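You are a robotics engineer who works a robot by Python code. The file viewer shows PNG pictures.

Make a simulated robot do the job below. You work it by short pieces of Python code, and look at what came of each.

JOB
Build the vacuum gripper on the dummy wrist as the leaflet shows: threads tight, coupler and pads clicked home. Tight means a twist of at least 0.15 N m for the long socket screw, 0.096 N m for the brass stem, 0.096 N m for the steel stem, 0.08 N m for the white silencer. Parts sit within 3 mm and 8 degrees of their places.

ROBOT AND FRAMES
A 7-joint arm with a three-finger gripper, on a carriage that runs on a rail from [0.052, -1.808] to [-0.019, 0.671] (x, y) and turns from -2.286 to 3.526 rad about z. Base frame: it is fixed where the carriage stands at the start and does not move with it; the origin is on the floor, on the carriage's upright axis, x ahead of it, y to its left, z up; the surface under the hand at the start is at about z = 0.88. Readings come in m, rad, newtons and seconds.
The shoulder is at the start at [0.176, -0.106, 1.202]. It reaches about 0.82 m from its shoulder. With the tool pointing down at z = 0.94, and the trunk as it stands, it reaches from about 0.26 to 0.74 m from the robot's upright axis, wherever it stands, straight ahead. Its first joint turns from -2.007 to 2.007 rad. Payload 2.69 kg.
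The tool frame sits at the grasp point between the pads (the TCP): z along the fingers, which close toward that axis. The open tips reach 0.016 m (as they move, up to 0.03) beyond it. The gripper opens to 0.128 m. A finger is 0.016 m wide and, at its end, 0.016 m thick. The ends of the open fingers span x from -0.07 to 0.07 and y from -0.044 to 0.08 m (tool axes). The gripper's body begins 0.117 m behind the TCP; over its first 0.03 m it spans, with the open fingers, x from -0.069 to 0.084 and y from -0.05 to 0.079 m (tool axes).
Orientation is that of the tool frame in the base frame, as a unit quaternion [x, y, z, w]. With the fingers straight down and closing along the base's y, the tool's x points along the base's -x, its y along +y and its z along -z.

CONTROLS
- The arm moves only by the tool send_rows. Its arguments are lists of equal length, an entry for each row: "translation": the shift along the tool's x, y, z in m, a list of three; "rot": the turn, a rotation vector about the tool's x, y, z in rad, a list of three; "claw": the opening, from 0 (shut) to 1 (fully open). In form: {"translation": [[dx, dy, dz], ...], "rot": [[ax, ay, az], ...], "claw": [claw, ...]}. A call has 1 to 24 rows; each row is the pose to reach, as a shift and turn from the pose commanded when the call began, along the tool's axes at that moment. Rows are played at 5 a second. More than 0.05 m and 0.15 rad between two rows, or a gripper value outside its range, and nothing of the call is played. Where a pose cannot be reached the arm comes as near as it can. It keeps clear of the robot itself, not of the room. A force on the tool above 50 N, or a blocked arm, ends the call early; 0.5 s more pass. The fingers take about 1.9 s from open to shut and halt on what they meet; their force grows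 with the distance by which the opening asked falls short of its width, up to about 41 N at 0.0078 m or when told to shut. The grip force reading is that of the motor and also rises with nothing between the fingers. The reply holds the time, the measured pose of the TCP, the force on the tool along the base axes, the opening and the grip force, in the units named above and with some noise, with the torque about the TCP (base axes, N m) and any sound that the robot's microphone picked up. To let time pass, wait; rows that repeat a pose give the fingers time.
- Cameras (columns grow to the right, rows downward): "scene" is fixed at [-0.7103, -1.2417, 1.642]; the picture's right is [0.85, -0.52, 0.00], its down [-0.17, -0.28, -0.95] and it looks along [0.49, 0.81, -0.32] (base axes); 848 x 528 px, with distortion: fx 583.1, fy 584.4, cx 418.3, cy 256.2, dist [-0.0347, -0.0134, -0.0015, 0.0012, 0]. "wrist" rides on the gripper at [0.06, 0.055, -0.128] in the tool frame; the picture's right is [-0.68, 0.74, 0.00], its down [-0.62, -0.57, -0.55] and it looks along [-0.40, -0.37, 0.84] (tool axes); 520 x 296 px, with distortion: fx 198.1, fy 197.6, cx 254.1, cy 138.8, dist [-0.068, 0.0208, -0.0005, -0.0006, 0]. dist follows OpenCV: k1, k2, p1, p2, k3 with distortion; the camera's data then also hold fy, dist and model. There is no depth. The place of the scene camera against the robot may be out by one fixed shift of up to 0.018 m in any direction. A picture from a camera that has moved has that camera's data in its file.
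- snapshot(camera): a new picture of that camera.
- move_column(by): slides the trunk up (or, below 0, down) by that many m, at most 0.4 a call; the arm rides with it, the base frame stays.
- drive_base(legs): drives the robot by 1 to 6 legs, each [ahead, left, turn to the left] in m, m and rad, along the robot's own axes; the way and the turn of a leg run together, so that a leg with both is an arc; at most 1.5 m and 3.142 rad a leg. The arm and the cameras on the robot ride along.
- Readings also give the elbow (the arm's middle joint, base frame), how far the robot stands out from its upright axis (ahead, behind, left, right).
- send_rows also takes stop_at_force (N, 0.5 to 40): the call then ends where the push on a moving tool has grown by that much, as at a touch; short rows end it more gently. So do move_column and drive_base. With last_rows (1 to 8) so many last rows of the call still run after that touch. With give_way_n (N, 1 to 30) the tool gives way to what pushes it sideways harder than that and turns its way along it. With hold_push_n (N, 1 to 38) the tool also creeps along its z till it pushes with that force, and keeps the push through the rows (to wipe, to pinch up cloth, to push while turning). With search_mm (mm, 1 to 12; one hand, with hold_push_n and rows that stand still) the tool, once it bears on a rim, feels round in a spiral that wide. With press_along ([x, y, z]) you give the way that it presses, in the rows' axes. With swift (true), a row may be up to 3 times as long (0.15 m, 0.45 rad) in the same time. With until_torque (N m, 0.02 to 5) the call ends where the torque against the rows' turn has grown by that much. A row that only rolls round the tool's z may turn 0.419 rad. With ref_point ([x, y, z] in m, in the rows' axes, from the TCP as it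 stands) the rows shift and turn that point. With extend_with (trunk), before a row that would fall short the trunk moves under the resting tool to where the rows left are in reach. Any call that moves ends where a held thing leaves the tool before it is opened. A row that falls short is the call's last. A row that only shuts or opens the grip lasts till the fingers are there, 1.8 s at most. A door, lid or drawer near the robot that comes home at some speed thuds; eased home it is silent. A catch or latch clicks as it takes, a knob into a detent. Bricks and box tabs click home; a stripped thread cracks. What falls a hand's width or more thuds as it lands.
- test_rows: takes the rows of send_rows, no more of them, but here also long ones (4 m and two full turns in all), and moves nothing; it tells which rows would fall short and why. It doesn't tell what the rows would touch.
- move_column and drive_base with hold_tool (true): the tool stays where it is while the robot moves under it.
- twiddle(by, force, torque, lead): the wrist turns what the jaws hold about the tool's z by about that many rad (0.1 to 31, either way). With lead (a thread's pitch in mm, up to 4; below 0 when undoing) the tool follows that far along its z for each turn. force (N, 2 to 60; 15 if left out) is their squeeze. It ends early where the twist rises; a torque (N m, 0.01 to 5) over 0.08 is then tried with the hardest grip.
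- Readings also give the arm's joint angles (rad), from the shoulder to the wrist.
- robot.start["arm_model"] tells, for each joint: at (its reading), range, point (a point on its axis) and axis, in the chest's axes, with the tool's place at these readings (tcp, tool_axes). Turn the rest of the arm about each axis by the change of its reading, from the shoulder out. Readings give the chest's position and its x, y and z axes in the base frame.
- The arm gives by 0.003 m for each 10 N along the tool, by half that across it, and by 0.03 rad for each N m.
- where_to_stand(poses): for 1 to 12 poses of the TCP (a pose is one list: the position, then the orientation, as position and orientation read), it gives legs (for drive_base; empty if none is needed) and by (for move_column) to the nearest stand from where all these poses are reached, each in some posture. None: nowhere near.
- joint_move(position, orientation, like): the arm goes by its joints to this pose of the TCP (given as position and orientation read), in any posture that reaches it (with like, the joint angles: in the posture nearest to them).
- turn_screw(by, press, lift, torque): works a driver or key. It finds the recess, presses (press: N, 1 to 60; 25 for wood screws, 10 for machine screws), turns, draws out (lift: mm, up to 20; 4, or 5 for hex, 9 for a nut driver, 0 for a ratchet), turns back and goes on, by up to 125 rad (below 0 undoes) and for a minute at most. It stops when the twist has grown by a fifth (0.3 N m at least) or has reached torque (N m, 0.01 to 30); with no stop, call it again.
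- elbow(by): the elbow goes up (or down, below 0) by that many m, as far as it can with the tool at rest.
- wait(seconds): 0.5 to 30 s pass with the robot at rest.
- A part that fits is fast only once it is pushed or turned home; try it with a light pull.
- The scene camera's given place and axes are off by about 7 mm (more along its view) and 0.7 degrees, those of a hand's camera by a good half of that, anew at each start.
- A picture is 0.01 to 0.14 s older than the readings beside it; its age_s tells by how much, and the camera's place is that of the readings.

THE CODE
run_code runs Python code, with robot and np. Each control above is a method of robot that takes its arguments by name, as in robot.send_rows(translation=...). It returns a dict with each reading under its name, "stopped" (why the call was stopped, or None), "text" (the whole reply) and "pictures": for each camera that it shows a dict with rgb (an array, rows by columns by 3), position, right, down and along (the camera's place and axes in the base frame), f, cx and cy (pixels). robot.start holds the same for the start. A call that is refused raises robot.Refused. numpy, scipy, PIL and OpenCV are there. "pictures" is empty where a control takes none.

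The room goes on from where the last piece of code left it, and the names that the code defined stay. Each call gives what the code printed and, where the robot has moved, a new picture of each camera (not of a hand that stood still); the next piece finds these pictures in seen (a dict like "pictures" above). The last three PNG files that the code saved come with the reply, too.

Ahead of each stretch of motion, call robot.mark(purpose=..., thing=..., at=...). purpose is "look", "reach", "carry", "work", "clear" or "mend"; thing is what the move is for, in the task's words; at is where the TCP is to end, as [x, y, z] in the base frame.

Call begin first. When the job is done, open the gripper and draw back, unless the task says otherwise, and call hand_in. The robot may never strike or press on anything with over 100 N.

Request:
begin()

```text
The code runs in /workdir/runs/start0.
time_s: 0.0
position: [0.3725, -0.343, 1.1911]
orientation: [0.0, 1.0, 0.0, 0.0]
force: [0.1, 0.6, -0.5]
wrist_torque: [-0.02, 0.02, 0.03]
finger_gap: 0.128
grasp_force: 0.1
joint angles: [0.738, 0.143, 0.136, 1.712, -0.452, 1.539, -1.332]
elbow: [0.2205, -0.1663, 1.5035]
trunk travel left (down, up): [-0.839, 0.151]
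robot x, y, heading: [-0.0009, 0.0011, 0.003]
stands out: [0.452, 0.218, 0.884, 2.022]
chest position: [-0.0, -0.0007, 1.2222]
chest axes: [[1.0, 0.0, 0.0], [0.0, 1.0, 0.0], [0.0, 0.0, 1.0]]
at 0 s; pictures: scene, wrist
```

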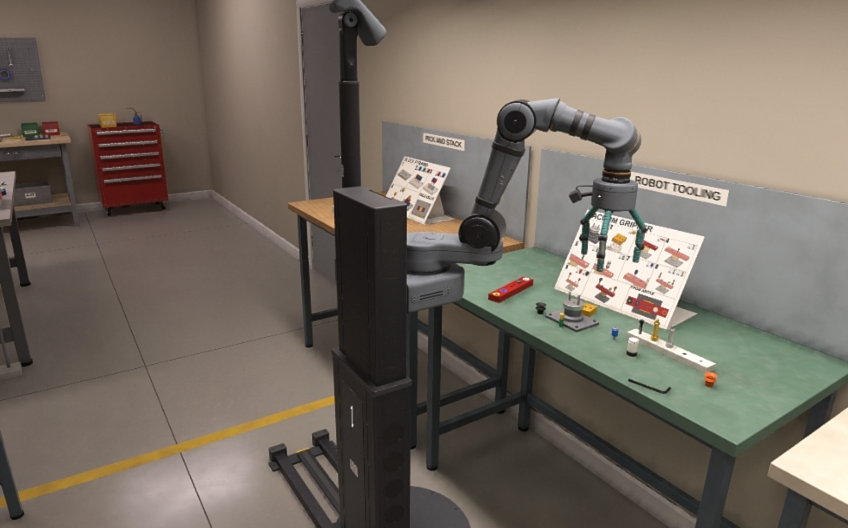

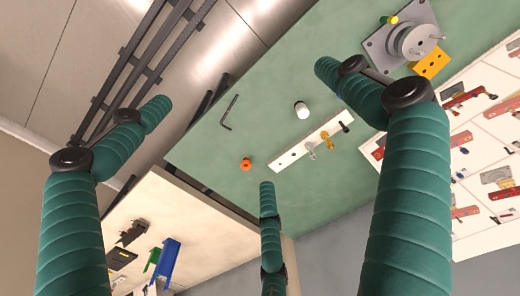

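```python
import cv2, json
from PIL import Image
S=robot.start
print({k:(v if k not in('pictures','text') else None) for k,v in S.items()})
for k,p in S['pictures'].items():
    print(k,{a:(b if a!='rgb' else b.shape) for a,b in p.items()})
def crop(p,box,s,name):
    im=Image.fromarray(p['rgb'] if isinstance(p,dict) else p).crop(box)
    im=im.resize((int(im.width*s),int(im.height*s)),Image.LANCZOS); im.save(name)
crop(S['pictures']['scene'],(470,190,750,410),5,'a.png')
crop(S['pictures']['wrist'],(0,0,520,296),3,'b.png')
```

```text
{'stopped': None, 'text': None, 'time_s': 0.0, 'position': [0.3725, -0.343, 1.1911], 'orientation': [0.0, 1.0, 0.0, 0.0], 'force': [0.1, 0.6, -0.5], 'wrist_torque': [-0.02, 0.02, 0.03], 'finger_gap': 0.128, 'grasp_force': 0.1, 'joint angles': [0.738, 0.143, 0.136, 1.712, -0.452, 1.539, -1.332], 'elbow': [0.2205, -0.1663, 1.5035], 'trunk travel left (down, up)': [-0.839, 0.151], 'robot x, y, heading': [-0.0009, 0.0011, 0.003], 'stands out': [0.452, 0.218, 0.884, 2.022], 'chest position': [-0.0, -0.0007, 1.2222], 'chest axes': [[1.0, 0.0, 0.0], [0.0, 1.0, 0.0], [0.0, 0.0, 1.0]], 'pictures': None, 'arm_model': {'at': [0.73845, 0.14259, 0.13648, 1.7113, -0.45134, 1.53955, -1.33238], 'range': [[-1.95477, 1.95477], [-2.35619, 2.35619], [-0.31416, 2.70526], [0.03491, 2.56563], [-2.86234, 2.86234], [-2.86234, 2.86234], [-3.00197, 3.00197]], 'point': [[0.06, 0.0, -0.1], [0.1761, -0.1057, -0.02], [0.1761, -0.1057, 0.0], [0.2231, -0.1627, 0.2798], [0.2749, -0.2254, 0.2931], [0.3719, -0.343, 0.2498], [0.3719, -0.343, 0.1798]], 'axis': [[0.0, 0.0, -1.0], [0.0, 0.0, -1.0], [0.7714, 0.6363, 0.0], [0.7714, 0.6363, 0.0], [0.6121, -0.742, -0.2735], [0.8415, 0.2044, -0.5001], [0.0001, 0.0, -1.0]], 'slides': [False, False, False, False, False, False, False],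 'tcp': [0.3719, -0.343, -0.0302], 'tool_axes': [[-1.0, 0.0, -0.0001], [0.0, 1.0, 0.0], [0.0001, 0.0, -1.0]]}}
scene {'position': array([-0.7103, -1.2417,  1.642 ]), 'right': array([ 0.8541, -0.52  ,  0.    ]), 'down': array([-0.1676, -0.2752, -0.9467]), 'along': array([ 0.4923,  0.8086, -0.3222]), 'f': 583.1, 'cx': 418.3, 'cy': 256.2, 'fy': 584.4, 'dist': array([-0.0347, -0.0134, -0.0015,  0.0012,  0.    ]), 'model': 'radial', 'age_s': 0.045, 'rgb': (528, 848, 3)}
wrist {'position': array([ 0.3123, -0.2876,  1.3198]), 'right': array([6.76e-01, 7.37e-01, 1.00e-04]), 'down': array([ 0.6161, -0.5652,  0.5486]), 'along': array([ 0.4043, -0.3707, -0.836 ]), 'f': 198.1, 'cx': 254.1, 'cy': 138.8, 'fy': 197.6, 'dist': array([-0.068 ,  0.0208, -0.0005, -0.0006,  0.    ]), 'model': 'radial', 'age_s': 0.031, 'rgb': (296, 520, 3)}
at 0 s; pictures: a.png, b.png
```

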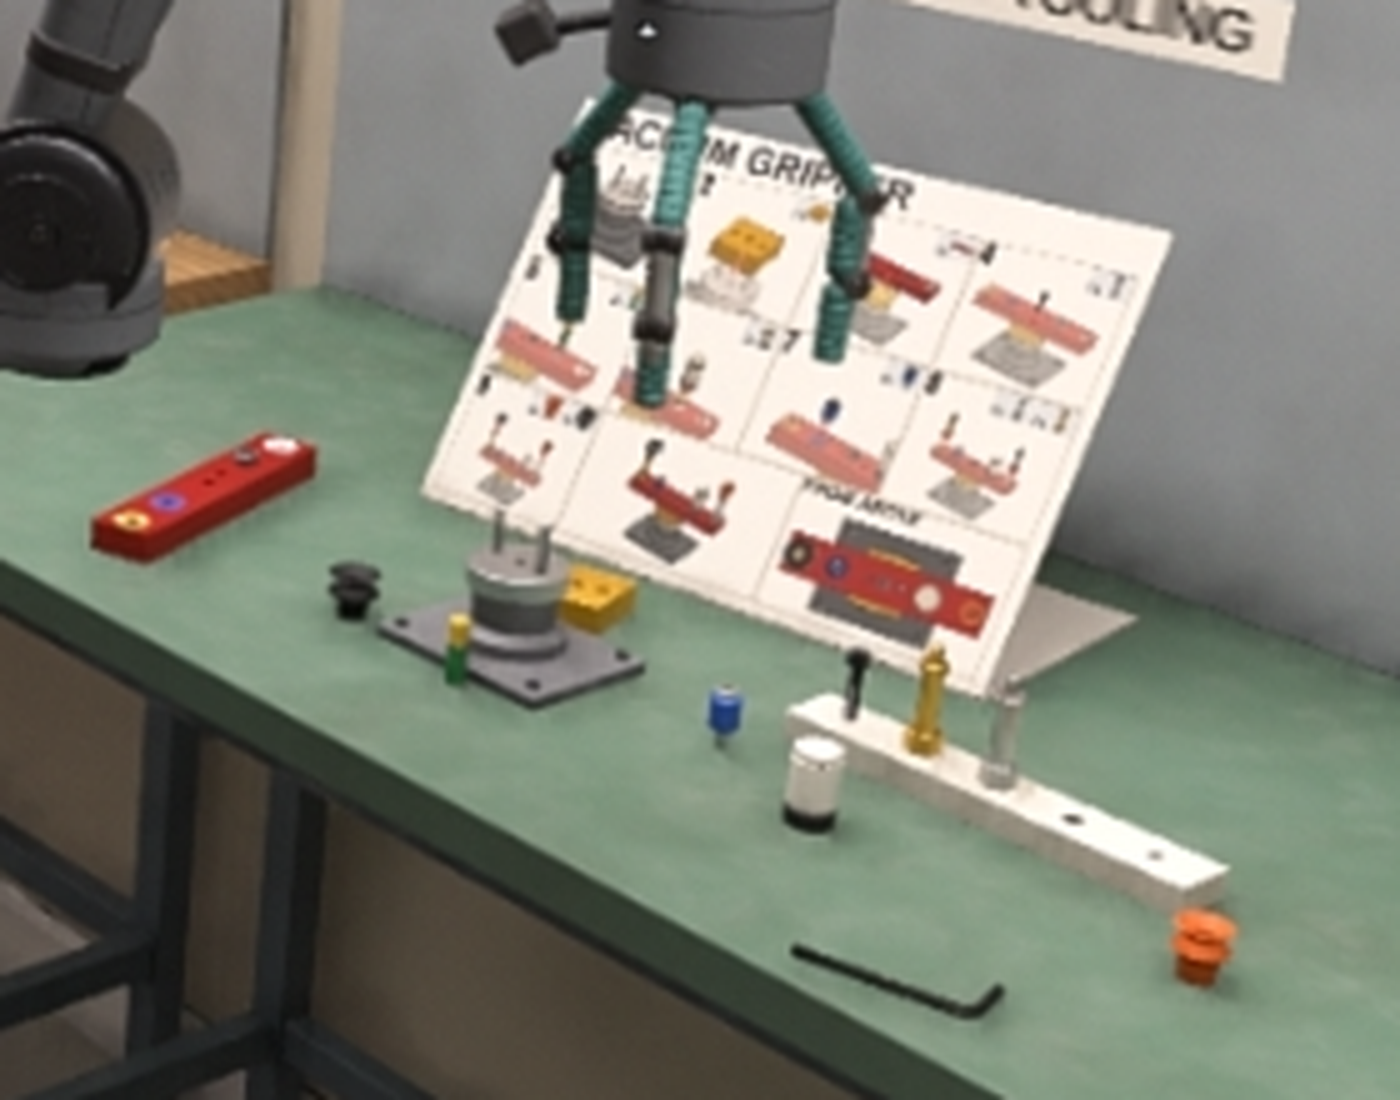

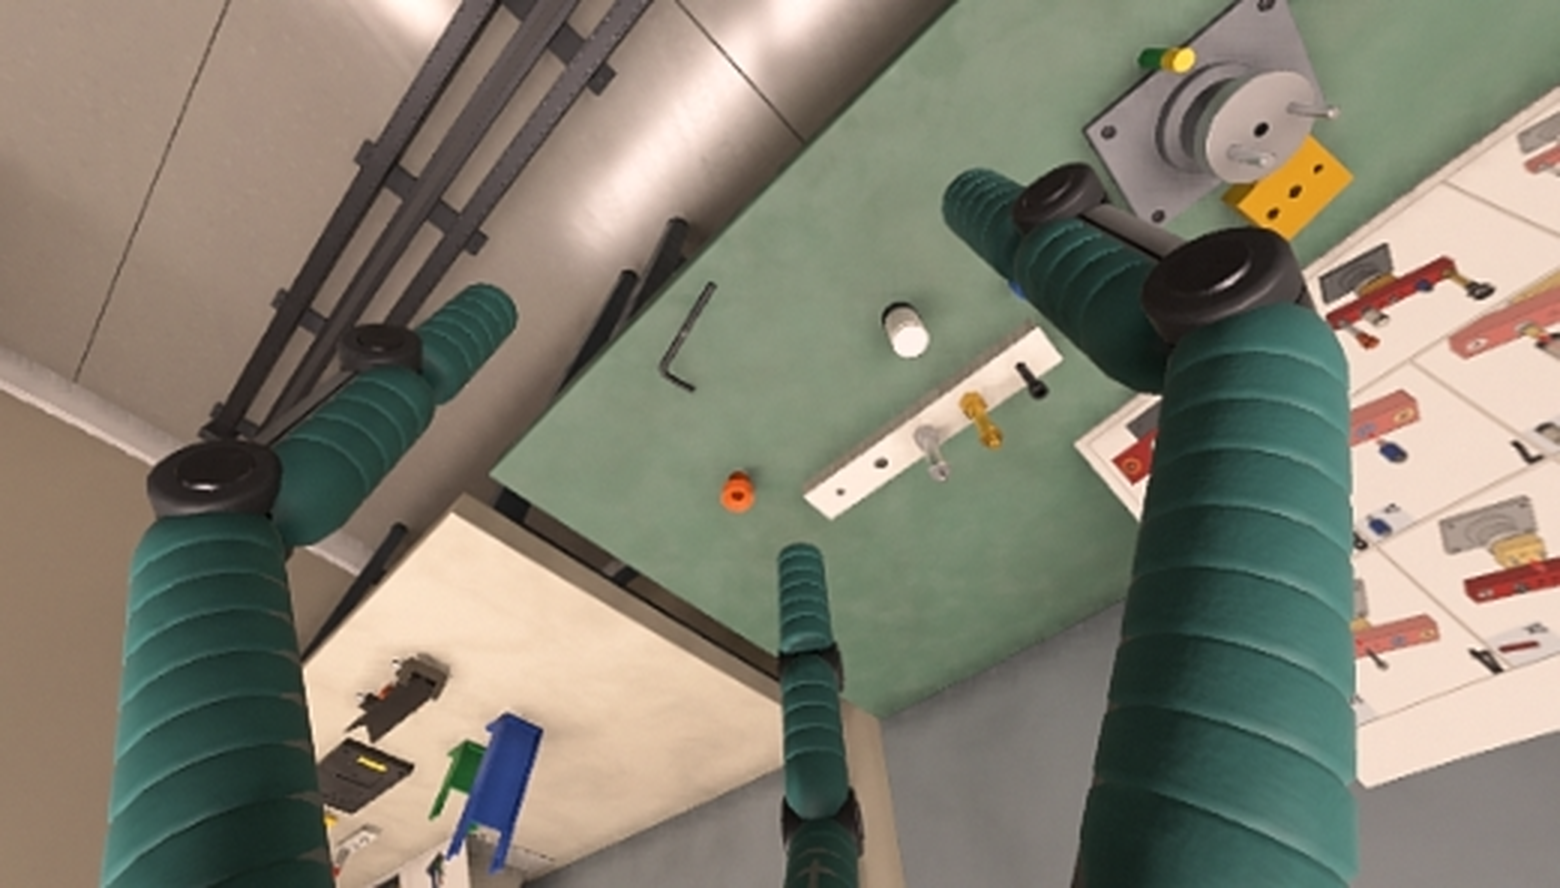

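```python
from scipy.spatial.transform import Rotation as Rot
from scipy.optimize import least_squares
np.set_printoptions(precision=4,suppress=True,linewidth=160)
def K(p): return np.array([[p['f'],0,p['cx']],[0,p.get('fy',p['f']),p['cy']],[0,0,1.]])
def Rc(p):
    M=np.array([p['right'],p['down'],p['along']],float); u,s,v=np.linalg.svd(M); return u@v
def ray(p,uv):
    n=cv2.undistortPointsIter(np.array([[uv]],float),K(p),np.array(p['dist'],float),None,None,(cv2.TERM_CRITERIA_COUNT|cv2.TERM_CRITERIA_EPS,50,1e-9))[0,0]
    d=Rc(p).T@np.array([n[0],n[1],1]); return np.array(p['position'],float),d/np.linalg.norm(d)
def onz(p,uv,z):
    o,d=ray(p,uv); return o+d*(z-o[2])/d[2]
def proj(p,X):
    X=np.atleast_2d(np.array(X,float)); c=(X-p['position'])@Rc(p).T
    x=c[:,0]/c[:,2];y=c[:,1]/c[:,2];k1,k2,p1,p2,k3=p['dist'];r=x*x+y*y;g=1+k1*r+k2*r*r+k3*r**3
    xd=x*g+2*p1*x*y+p2*(r+2*x*x);yd=y*g+p1*(r+2*y*y)+2*p2*x*y
    return np.stack([xd*p['f']+p['cx'],yd*p['fy']+p['cy']],1)
def tri(obs):
    A=np.zeros((3,3));b=np.zeros(3);R=[]
    for p,uv in obs:
        o,d=ray(p,uv);M=np.eye(3)-np.outer(d,d);A+=M;b+=M@o;R.append((o,M))
    X=np.linalg.solve(A,b);return X,[round(float(np.linalg.norm(M@(X-o))),4) for o,M in R]
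s0=S['pictures']['scene'];w0=S['pictures']['wrist']
fs=lambda x,y:(470+(x+.5)/5-.5,190+(y+.5)/5-.5)
fw=lambda x,y:((x+.5)/3-.5,(y+.5)/3-.5)
pts={'sil top':((818,748),(909,340)),'screw top':((858,653),(1038,391)),'brass top':((936,650),(994,443)),'steel top':((1012,680),(941,477)),'orange top':((1204,922),(737,496)),'keyend':((797,950),(711,285)),'keybend':((975,1012),(663,372)),'pin top':((459,619),(1183,60)),'dowelL':((499,512),(1334,112)),'dowelR':((546,530),(1264,160)),'flange c':((520,562),(1261,129)),'plate hole':((533,685),(1108,132)),'plate hole2':((622,655),(1158,216)),'leaf BR':((987,696),(1075,443)),'rack':((1228,868),(831,519))}
for k,(a,b) in pts.items(): print(k,*tri([(s0,fs(*a)),(w0,fw(*b))]))
for k,a,z in [('red end1',(131,521),.90),('red end2',(283,445),.90),('black',(353,612),.88),('blue',(722,745),.88),('yellow',(590,585),.90),('leafBL',(422,490),.88),('leafBR',(987,696),.88)]: print(k,onz(s0,fs(*a),z))
```

```text
sil top [ 0.5243 -0.3365  0.9236] [0.002, 0.002]
screw top [ 0.6177 -0.2861  0.9375] [0.0024, 0.0024]
brass top [ 0.6201 -0.3337  0.9578] [0.0024, 0.0024]
steel top [ 0.6203 -0.3818  0.9587] [0.0018, 0.0018]
orange top [ 0.5579 -0.5453  0.9081] [0.0005, 0.0005]
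keyend [ 0.4054 -0.4276  0.8818] [0.0017, 0.0017]
keybend [ 0.4323 -0.512   0.8816] [0.0014, 0.0014]
pin top [ 0.4855 -0.1054  0.9191] [0.0025, 0.0025]
dowelL [ 0.549  -0.0697  0.9621] [0.0023, 0.0023]
dowelR [ 0.5464 -0.1104  0.9654] [0.002, 0.002]
flange c [ 0.5454 -0.0926  0.9382] [0.0015, 0.0015]
plate hole [ 0.5065 -0.1485  0.8883] [0.0023, 0.0023]
plate hole2 [ 0.5845 -0.1459  0.8879] [0.0022, 0.0022]
leaf BR [ 0.7415 -0.2881  0.879 ] [0.001, 0.001]
rack [ 0.6461 -0.5056  0.8947] [0.0025, 0.0025]
red end1 [0.442  0.1558 0.9   ]
red end2 [0.6224 0.2104 0.9   ]
black [0.4988 0.0013 0.88  ]
blue [ 0.5523 -0.2496  0.88  ]
yellow [ 0.6231 -0.079   0.9   ]
leafBL [0.6827 0.1314 0.88  ]
leafBR [ 0.7378 -0.2896  0.88  ]
at 0 s; pictures: none, as the robot has not moved
```

```python
def snap(cam,n=1):
    ps=[]
    for i in range(n):
        r=robot.snapshot(camera=cam); ps.append(r['pictures'][cam])
    p=dict(ps[-1]); p['rgb']=np.clip(np.mean([q['rgb'].astype(float) for q in ps],0)+.5,0,255).astype(np.uint8)
    for k in('position','right','down','along'): p[k]=np.mean([q[k] for q in ps],0)
    p['r']={k:v for k,v in r.items() if k!='pictures'}
    return p
import time
t=time.time(); s0=snap('scene',6); w0=snap('wrist',6); print(time.time()-t, w0['r'])
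cor=[fs(422,490),fs(987,696),fs(1173,233),fs(588,99)]
def leafpts(q):
    x,y,az,ln,W,H=q; e1=np.array([np.sin(az),-np.cos(az),0]); b=np.array([np.cos(az),np.sin(az),0]); e2=b*np.sin(ln)+np.array([0,0,np.cos(ln)])
    o=np.array([x,y,.88]); return np.array([o,o+W*e1,o+W*e1+H*e2,o+H*e2])
f=least_squares(lambda q:(proj(s0,leafpts(q))-cor).ravel(),[.68,.13,.1,.5,.42,.3]);print(f.x,f.fun);LP=leafpts(f.x);print(LP)
def rect(p,o,ex,ey,W,H,name=None):
    u,v=np.meshgrid((np.arange(W)+.5)/W,(np.arange(H)+.5)/H)
    X=o+u.reshape(-1,1)*ex+v.reshape(-1,1)*ey
    m=proj(p,X); c=(X-p['position'])@Rc(p).T; m[(c[:,2]<=0)|(np.hypot(c[:,0],c[:,1])>1.9*c[:,2])]=-99
    m=m.reshape(H,W,2).astype(np.float32)
    im=cv2.remap(p['rgb'],m[...,0],m[...,1],cv2.INTER_CUBIC)
    if name: Image.fromarray(im).save(name)
    return im
def leaf(p,name=None): return rect(p,LP[3],LP[2]-LP[3],LP[0]-LP[3],1400,1000,name)
leaf(s0,'a.png');leaf(w0,'b.png')
```

```text
9.61087441444397 {'stopped': None, 'text': 'taken', 'taken': ''}
[0.6819 0.1295 0.1343 0.5275 0.4216 0.299 ] [ 0.2126  0.2149 -0.2548 -0.2123  0.2878  0.1314 -0.2499 -0.1211]
[[ 0.6819  0.1295  0.88  ]
 [ 0.7384 -0.2883  0.88  ]
 [ 0.8875 -0.2681  1.1383]
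 [ 0.831   0.1497  1.1383]]
at 0 s; pictures: a.png, b.png
```

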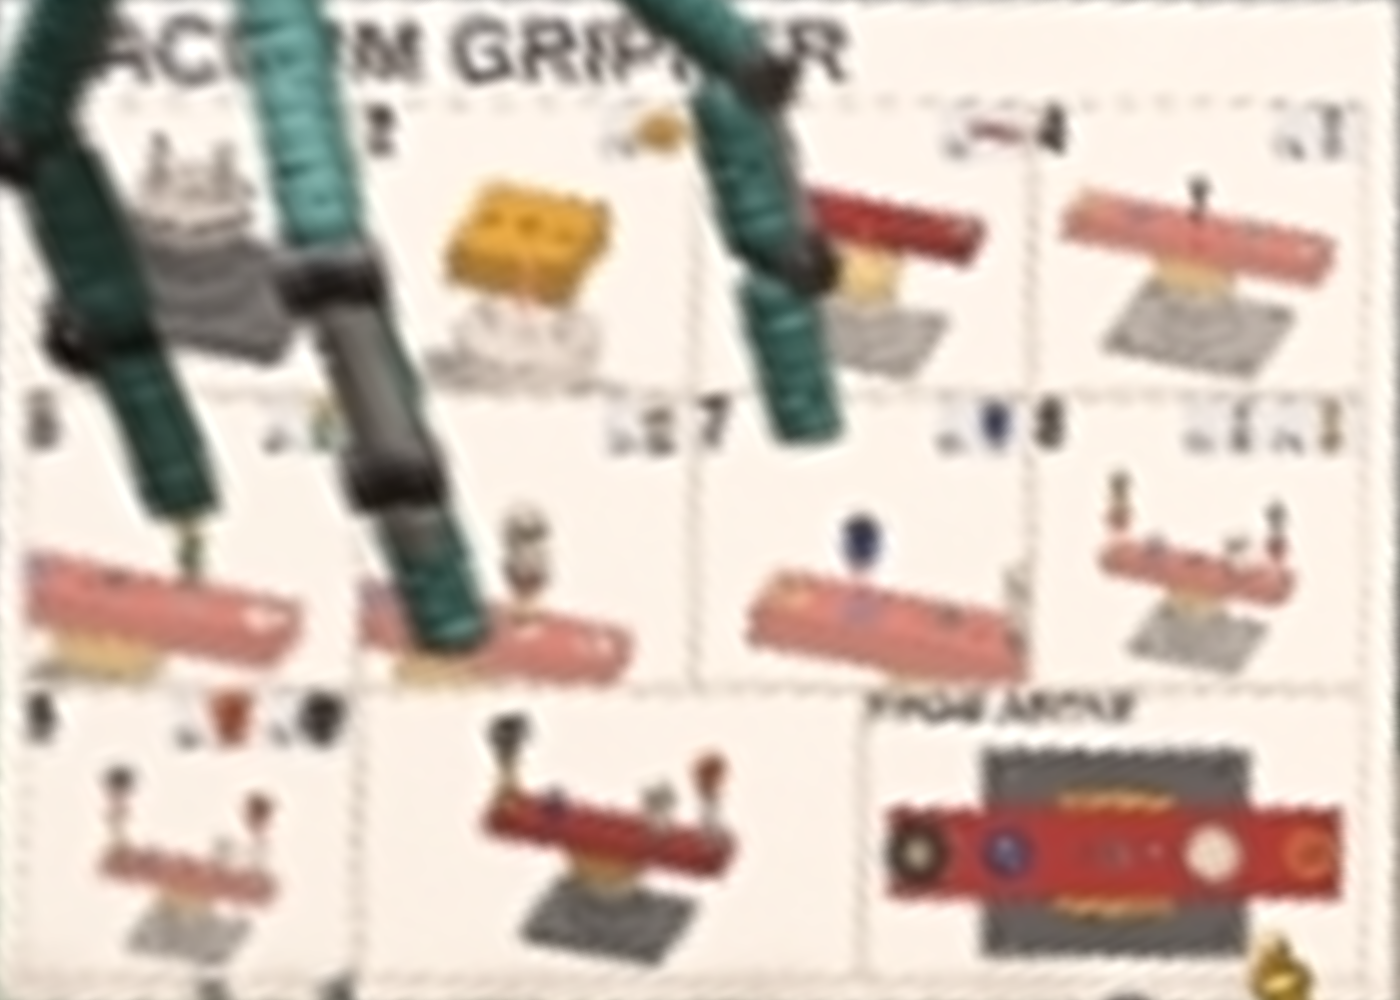

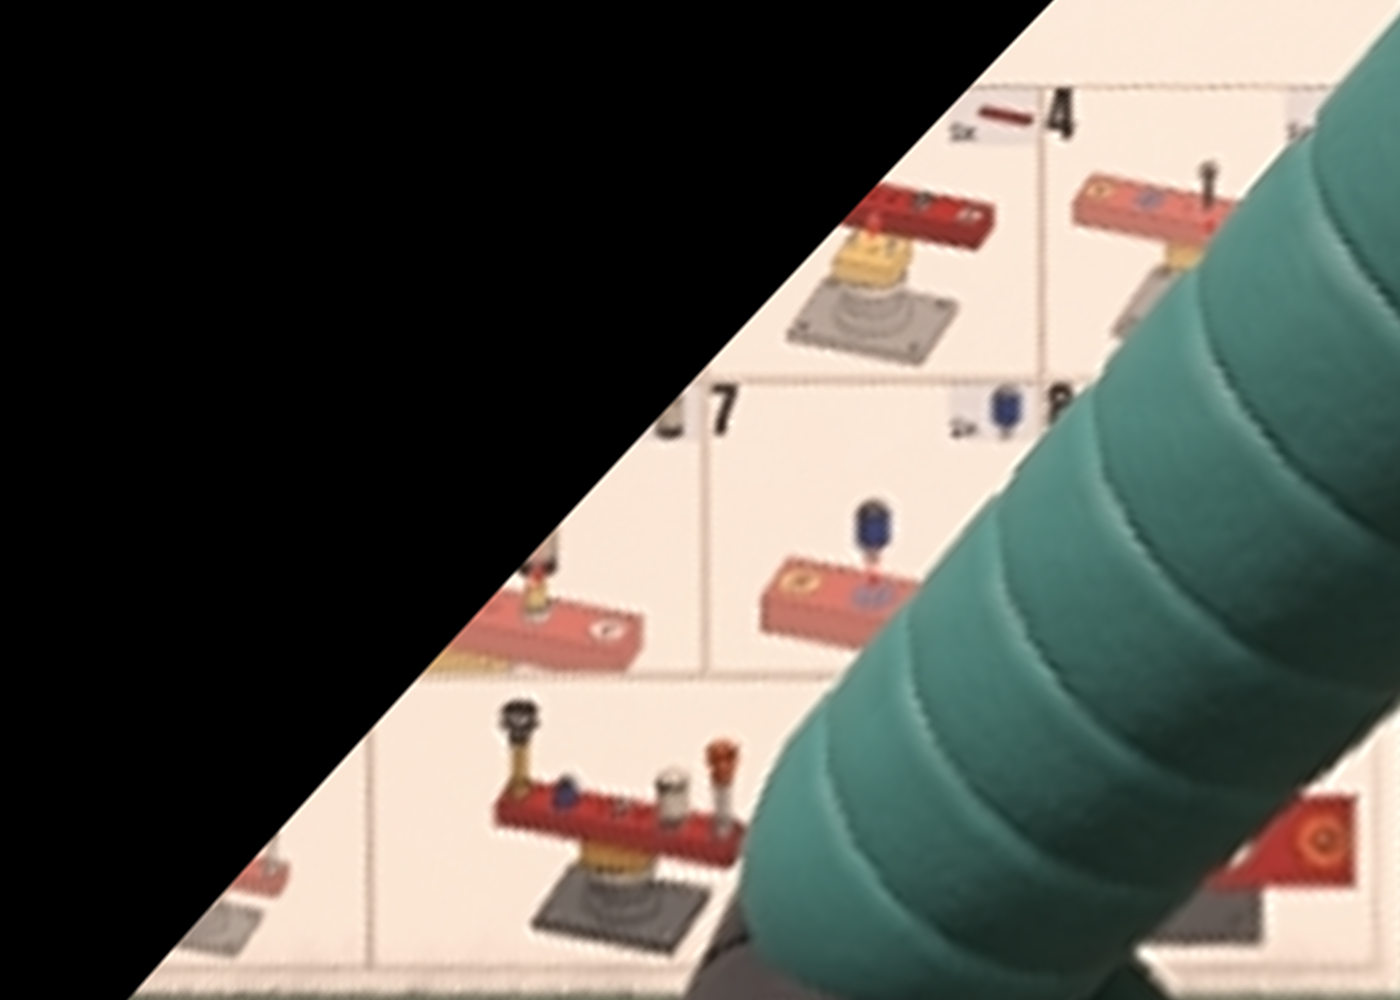

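```python
for a in [(1312,138),(1353,177),(1287,241),(1237,207),(1318,167),(1296,191),(1273,214)]: print(onz(w0,fw(*a),.9))
def top(p,c,z,half,name=None,n=900,grid=0.01):
    # view from above: up=+x, left=+y
    im=rect(p,np.array([c[0]+half,c[1]+half,z]),np.array([0,-2*half,0]),np.array([-2*half,0,0]),n,n).copy()
    if grid:
        for g in np.arange(np.ceil((c[0]-half)/grid),(c[0]+half)/grid):
            v=int(round((c[0]+half-g*grid)/(2*half)*n-.5)); cv2.line(im,(0,v),(12,v),(255,255,0),1); cv2.putText(im,'%.3f'%(g*grid),(14,v+4),0,.38,(255,255,0),1)
            for h in np.arange(np.ceil((c[1]-half)/grid),(c[1]+half)/grid):
                u=int(round((c[1]+half-h*grid)/(2*half)*n-.5)); cv2.circle(im,(u,v),1,(0,255,255),-1)
        for h in np.arange(np.ceil((c[1]-half)/grid),(c[1]+half)/grid):
            u=int(round((c[1]+half-h*grid)/(2*half)*n-.5)); cv2.line(im,(u,0),(u,10),(255,255,0),1); cv2.putText(im,'%.3f'%(h*grid),(u-22,22+12*(int(h)%2)),0,.38,(255,255,0),1)
    if name: Image.fromarray(im).save(name)
    return im
R0=np.diag([-1.,1,-1])
def RY(deg): return Rot.from_euler('z',deg,degrees=True).as_matrix()@R0
class St: pass
C=St(); C.p=np.array(S['position']); C.R=Rot.from_quat(S['orientation']).as_matrix(); C.g=1.0; C.last=S
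def yaw(R): M=R@R0.T; return np.degrees(np.arctan2(M[1,0],M[0,0]))
def rep(r):
    R=Rot.from_quat(r['orientation']).as_matrix()
    print('t',r['time_s'],'pos',r['position'],'yaw %.2f'%yaw(R),'z',R[:,2],'F',r['force'],'T',r['wrist_torque'],'gap',r['finger_gap'],'gf',r['grasp_force'],'J',r['joint angles'],'STOP:',r['stopped'])
    ex={k:v for k,v in r.items() if k not in S and k!='pictures'}
    if ex: print('   ',ex)
def sync(r):
    C.p=np.array(r['position']);C.R=Rot.from_quat(r['orientation']).as_matrix()
def mkrows(poses):
    return dict(translation=[(C.R.T@(np.array(p)-C.p)).tolist() for p,R,g in poses],rot=[Rot.from_matrix(C.R.T@R).as_rotvec().tolist() for p,R,g in poses],claw=[float(np.clip(g,0,1)) for p,R,g in poses])
def play(poses,quiet=False,**kw):
    for i in range(0,len(poses),24):
        ch=poses[i:i+24]; r=robot.send_rows(**mkrows(ch),**kw); C.last=r
        C.g=ch[-1][2]
        if r['stopped'] or any(k in kw for k in('hold_push_n','give_way_n')):
            sync(r); break
        C.p=np.array(ch[-1][0],float);C.R=ch[-1][1]
    if not quiet: rep(r)
    return r
def path(pts,R=None,g=None,v=0.04,w=0.13,nmin=2,rr=(0,1),gr=(0,1),blend=0.04,p0=None,Rs=None,g0=None):
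    p0=C.p if p0 is None else np.array(p0,float);Rs=C.R if Rs is None else Rs;g0=C.g if g0 is None else g0
    pts=[p0]+[np.array(p,float) for p in (pts if np.ndim(pts)==2 else [pts])]
    R=Rs if R is None else R; g=g0 if g is None else g
    D=[pts[0]]
    for i in range(1,len(pts)-1):
        a,b,c=pts[i-1],pts[i],pts[i+1];la,lc=np.linalg.norm(a-b),np.linalg.norm(c-b);d=min(blend,la/2,lc/2)
        A=b+(a-b)*d/la;B=b+(c-b)*d/lc
        D+=[(1-t)**2*A+2*t*(1-t)*b+t*t*B for t in np.linspace(0,1,12)]
    D.append(pts[-1]);D=np.array(D);s=np.r_[0,np.cumsum(np.linalg.norm(np.diff(D,axis=0),axis=1)+1e-9)]
    rv=Rot.from_matrix(Rs.T@R).as_rotvec()
    n=nmin
    while True:
        t=np.arange(n+1)/n;a=.25;u=np.where(t<a,t*t/(2*a),np.where(t>1-a,1-a-(1-t)**2/(2*a),t-a/2))/(1-a)
        ur=np.clip((u-rr[0])/(rr[1]-rr[0]),0,1)
        if np.diff(u).max()*s[-1]<=v and np.diff(ur).max()*np.linalg.norm(rv)<=w: break
        n+=1
    ug=np.clip((u-gr[0])/(gr[1]-gr[0]),0,1)
    return [(np.array([np.interp(u[i]*s[-1],s,D[:,k]) for k in range(3)]),Rs@Rot.from_rotvec(rv*ur[i]).as_matrix(),g0+(g-g0)*ug[i]) for i in range(1,n+1)]
def G(gap): return gap/0.128
def test(poses):
    r=robot.test_rows(**mkrows(poses[::max(1,int(np.ceil(len(poses)/23)))]+[poses[-1]]));print(r['text'])
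top(w0,(.58,-.09),.9,.09,'a.png')
crop(s0,(480,265,610,340),10,'b.png')
for P in [[.623,-.079,.895],[.53,.183,.895],[.558,-.545,.895],[.62,-.38,.93],[.546,-.09,1.08],[.41,-.45,.89]]:
    print(P,robot.test_rows(**mkrows([(P,RY(40),1)]))['text'])
```

```text
[ 0.5991 -0.0496  0.9   ]
[ 0.6456 -0.0349  0.9   ]
[ 0.6615 -0.0845  0.9   ]
[ 0.611  -0.1048  0.9   ]
[ 0.6218 -0.0518  0.9   ]
[ 0.6283 -0.0685  0.9   ]
[ 0.6338 -0.0863  0.9   ]
[0.623, -0.079, 0.895] every row is in reach
[0.53, 0.183, 0.895] every row is in reach
[0.558, -0.545, 0.895] would fall short: row 1 (row 1: the arm is stretched; short by 0.079 m and 0.122 rad; no clear posture reaches the last pose from here; it does with the tool turned by [-0.401, -0.332, 0.0] rad about the base axes; with extend_with the robot looks for a place from which the rows are in reach)
[0.62, -0.38, 0.93] every row is in reach
[0.546, -0.09, 1.08] every row is in reach
[0.41, -0.45, 0.89] every row is in reach
at 0 s; pictures: scene, wrist, a.png, b.png
```

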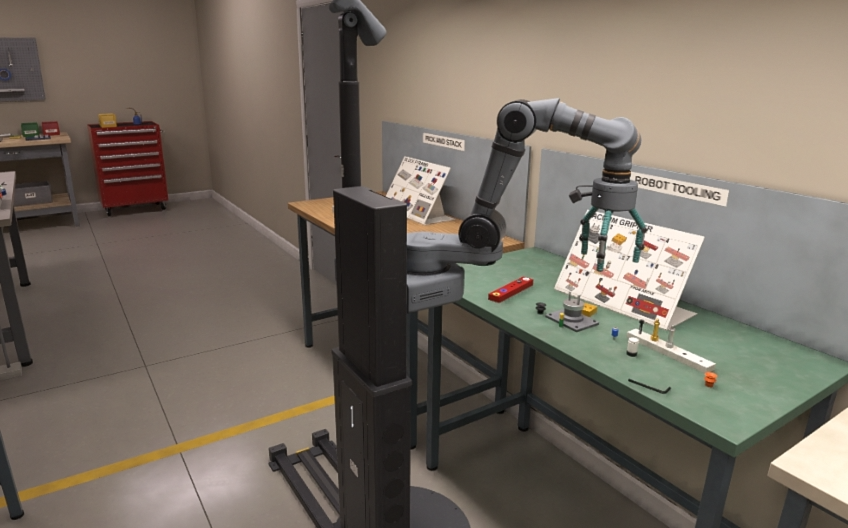

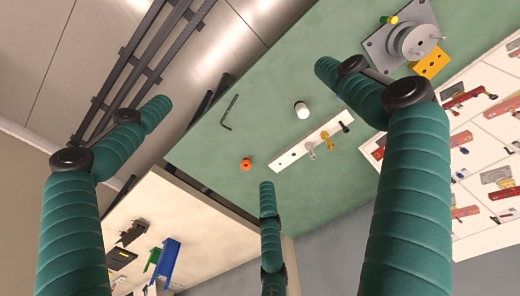

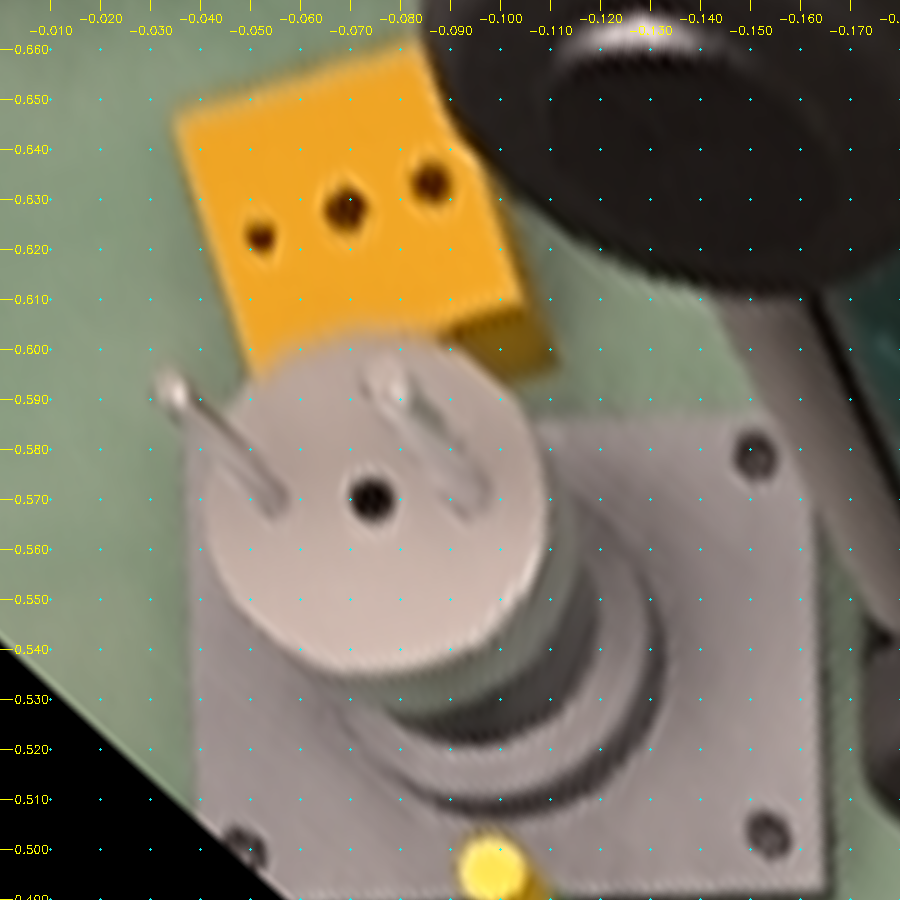

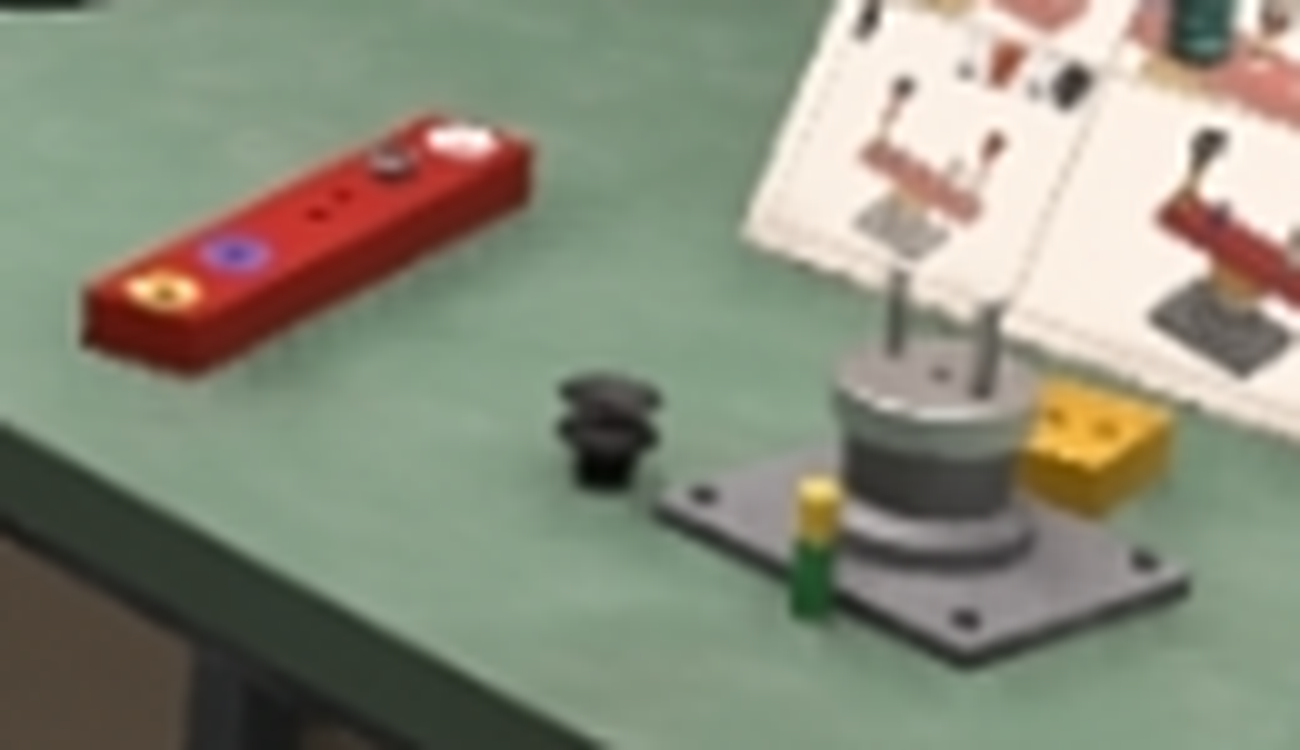

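```python
robot.mark(purpose="reach",thing="yellow adapter block",at=[.575,-.075,1.11])
r=play(path([.575,-.075,1.11],RY(48),1))
W={0:w0};SC={0:s0}
def grab(k,n=4,scene=False):
    W[k]=snap('wrist',n); W[k]['tcp']=np.array(C.last['position']);W[k]['R']=Rot.from_quat(C.last['orientation']).as_matrix();W[k]['gap']=C.last['finger_gap']
    if scene: SC[k]=snap('scene',n)
    return W[k]
w=grab(1,scene=True)
print({a:b for a,b in w.items() if a!='rgb'})
leaf(w,'a.png');crop(w,(0,0,520,296),3,'b.png');leaf(SC[1],'c.png')
```

```text
t 2.9 pos [0.5766, -0.0729, 1.1084] yaw 48.01 z [ 0.0016 -0.0037 -1.    ] F [0.2, -0.2, -0.2] T [0.02, -0.01, 0.02] gap 0.128 gf 0.1 J [0.244, -0.15, 0.405, 1.677, -0.346, 1.243, -1.276] STOP: None
    {"joints allow a turn about the tool's z of": [4.538, -1.745]}
{'position': array([ 0.4959, -0.0812,  1.2366]), 'right': array([-0.0956,  0.9954, -0.0013]), 'down': array([0.8302, 0.0804, 0.5517]), 'along': array([ 0.5493,  0.0517, -0.8341]), 'f': 198.1, 'cx': 254.1, 'cy': 138.8, 'fy': 197.6, 'dist': array([-0.068 ,  0.0208, -0.0005, -0.0006,  0.    ]), 'model': 'radial', 'age_s': 0.051, 'r': {'stopped': None, 'text': 'taken', 'taken': ''}, 'tcp': array([ 0.5766, -0.0729,  1.1084]), 'R': array([[-0.669 , -0.7432,  0.0016],
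       [-0.7432,  0.669 , -0.0037],
       [ 0.0016, -0.0037, -1.    ]]), 'gap': 0.128}
at 3 s; pictures: scene, wrist, a.png, b.png, c.png
```

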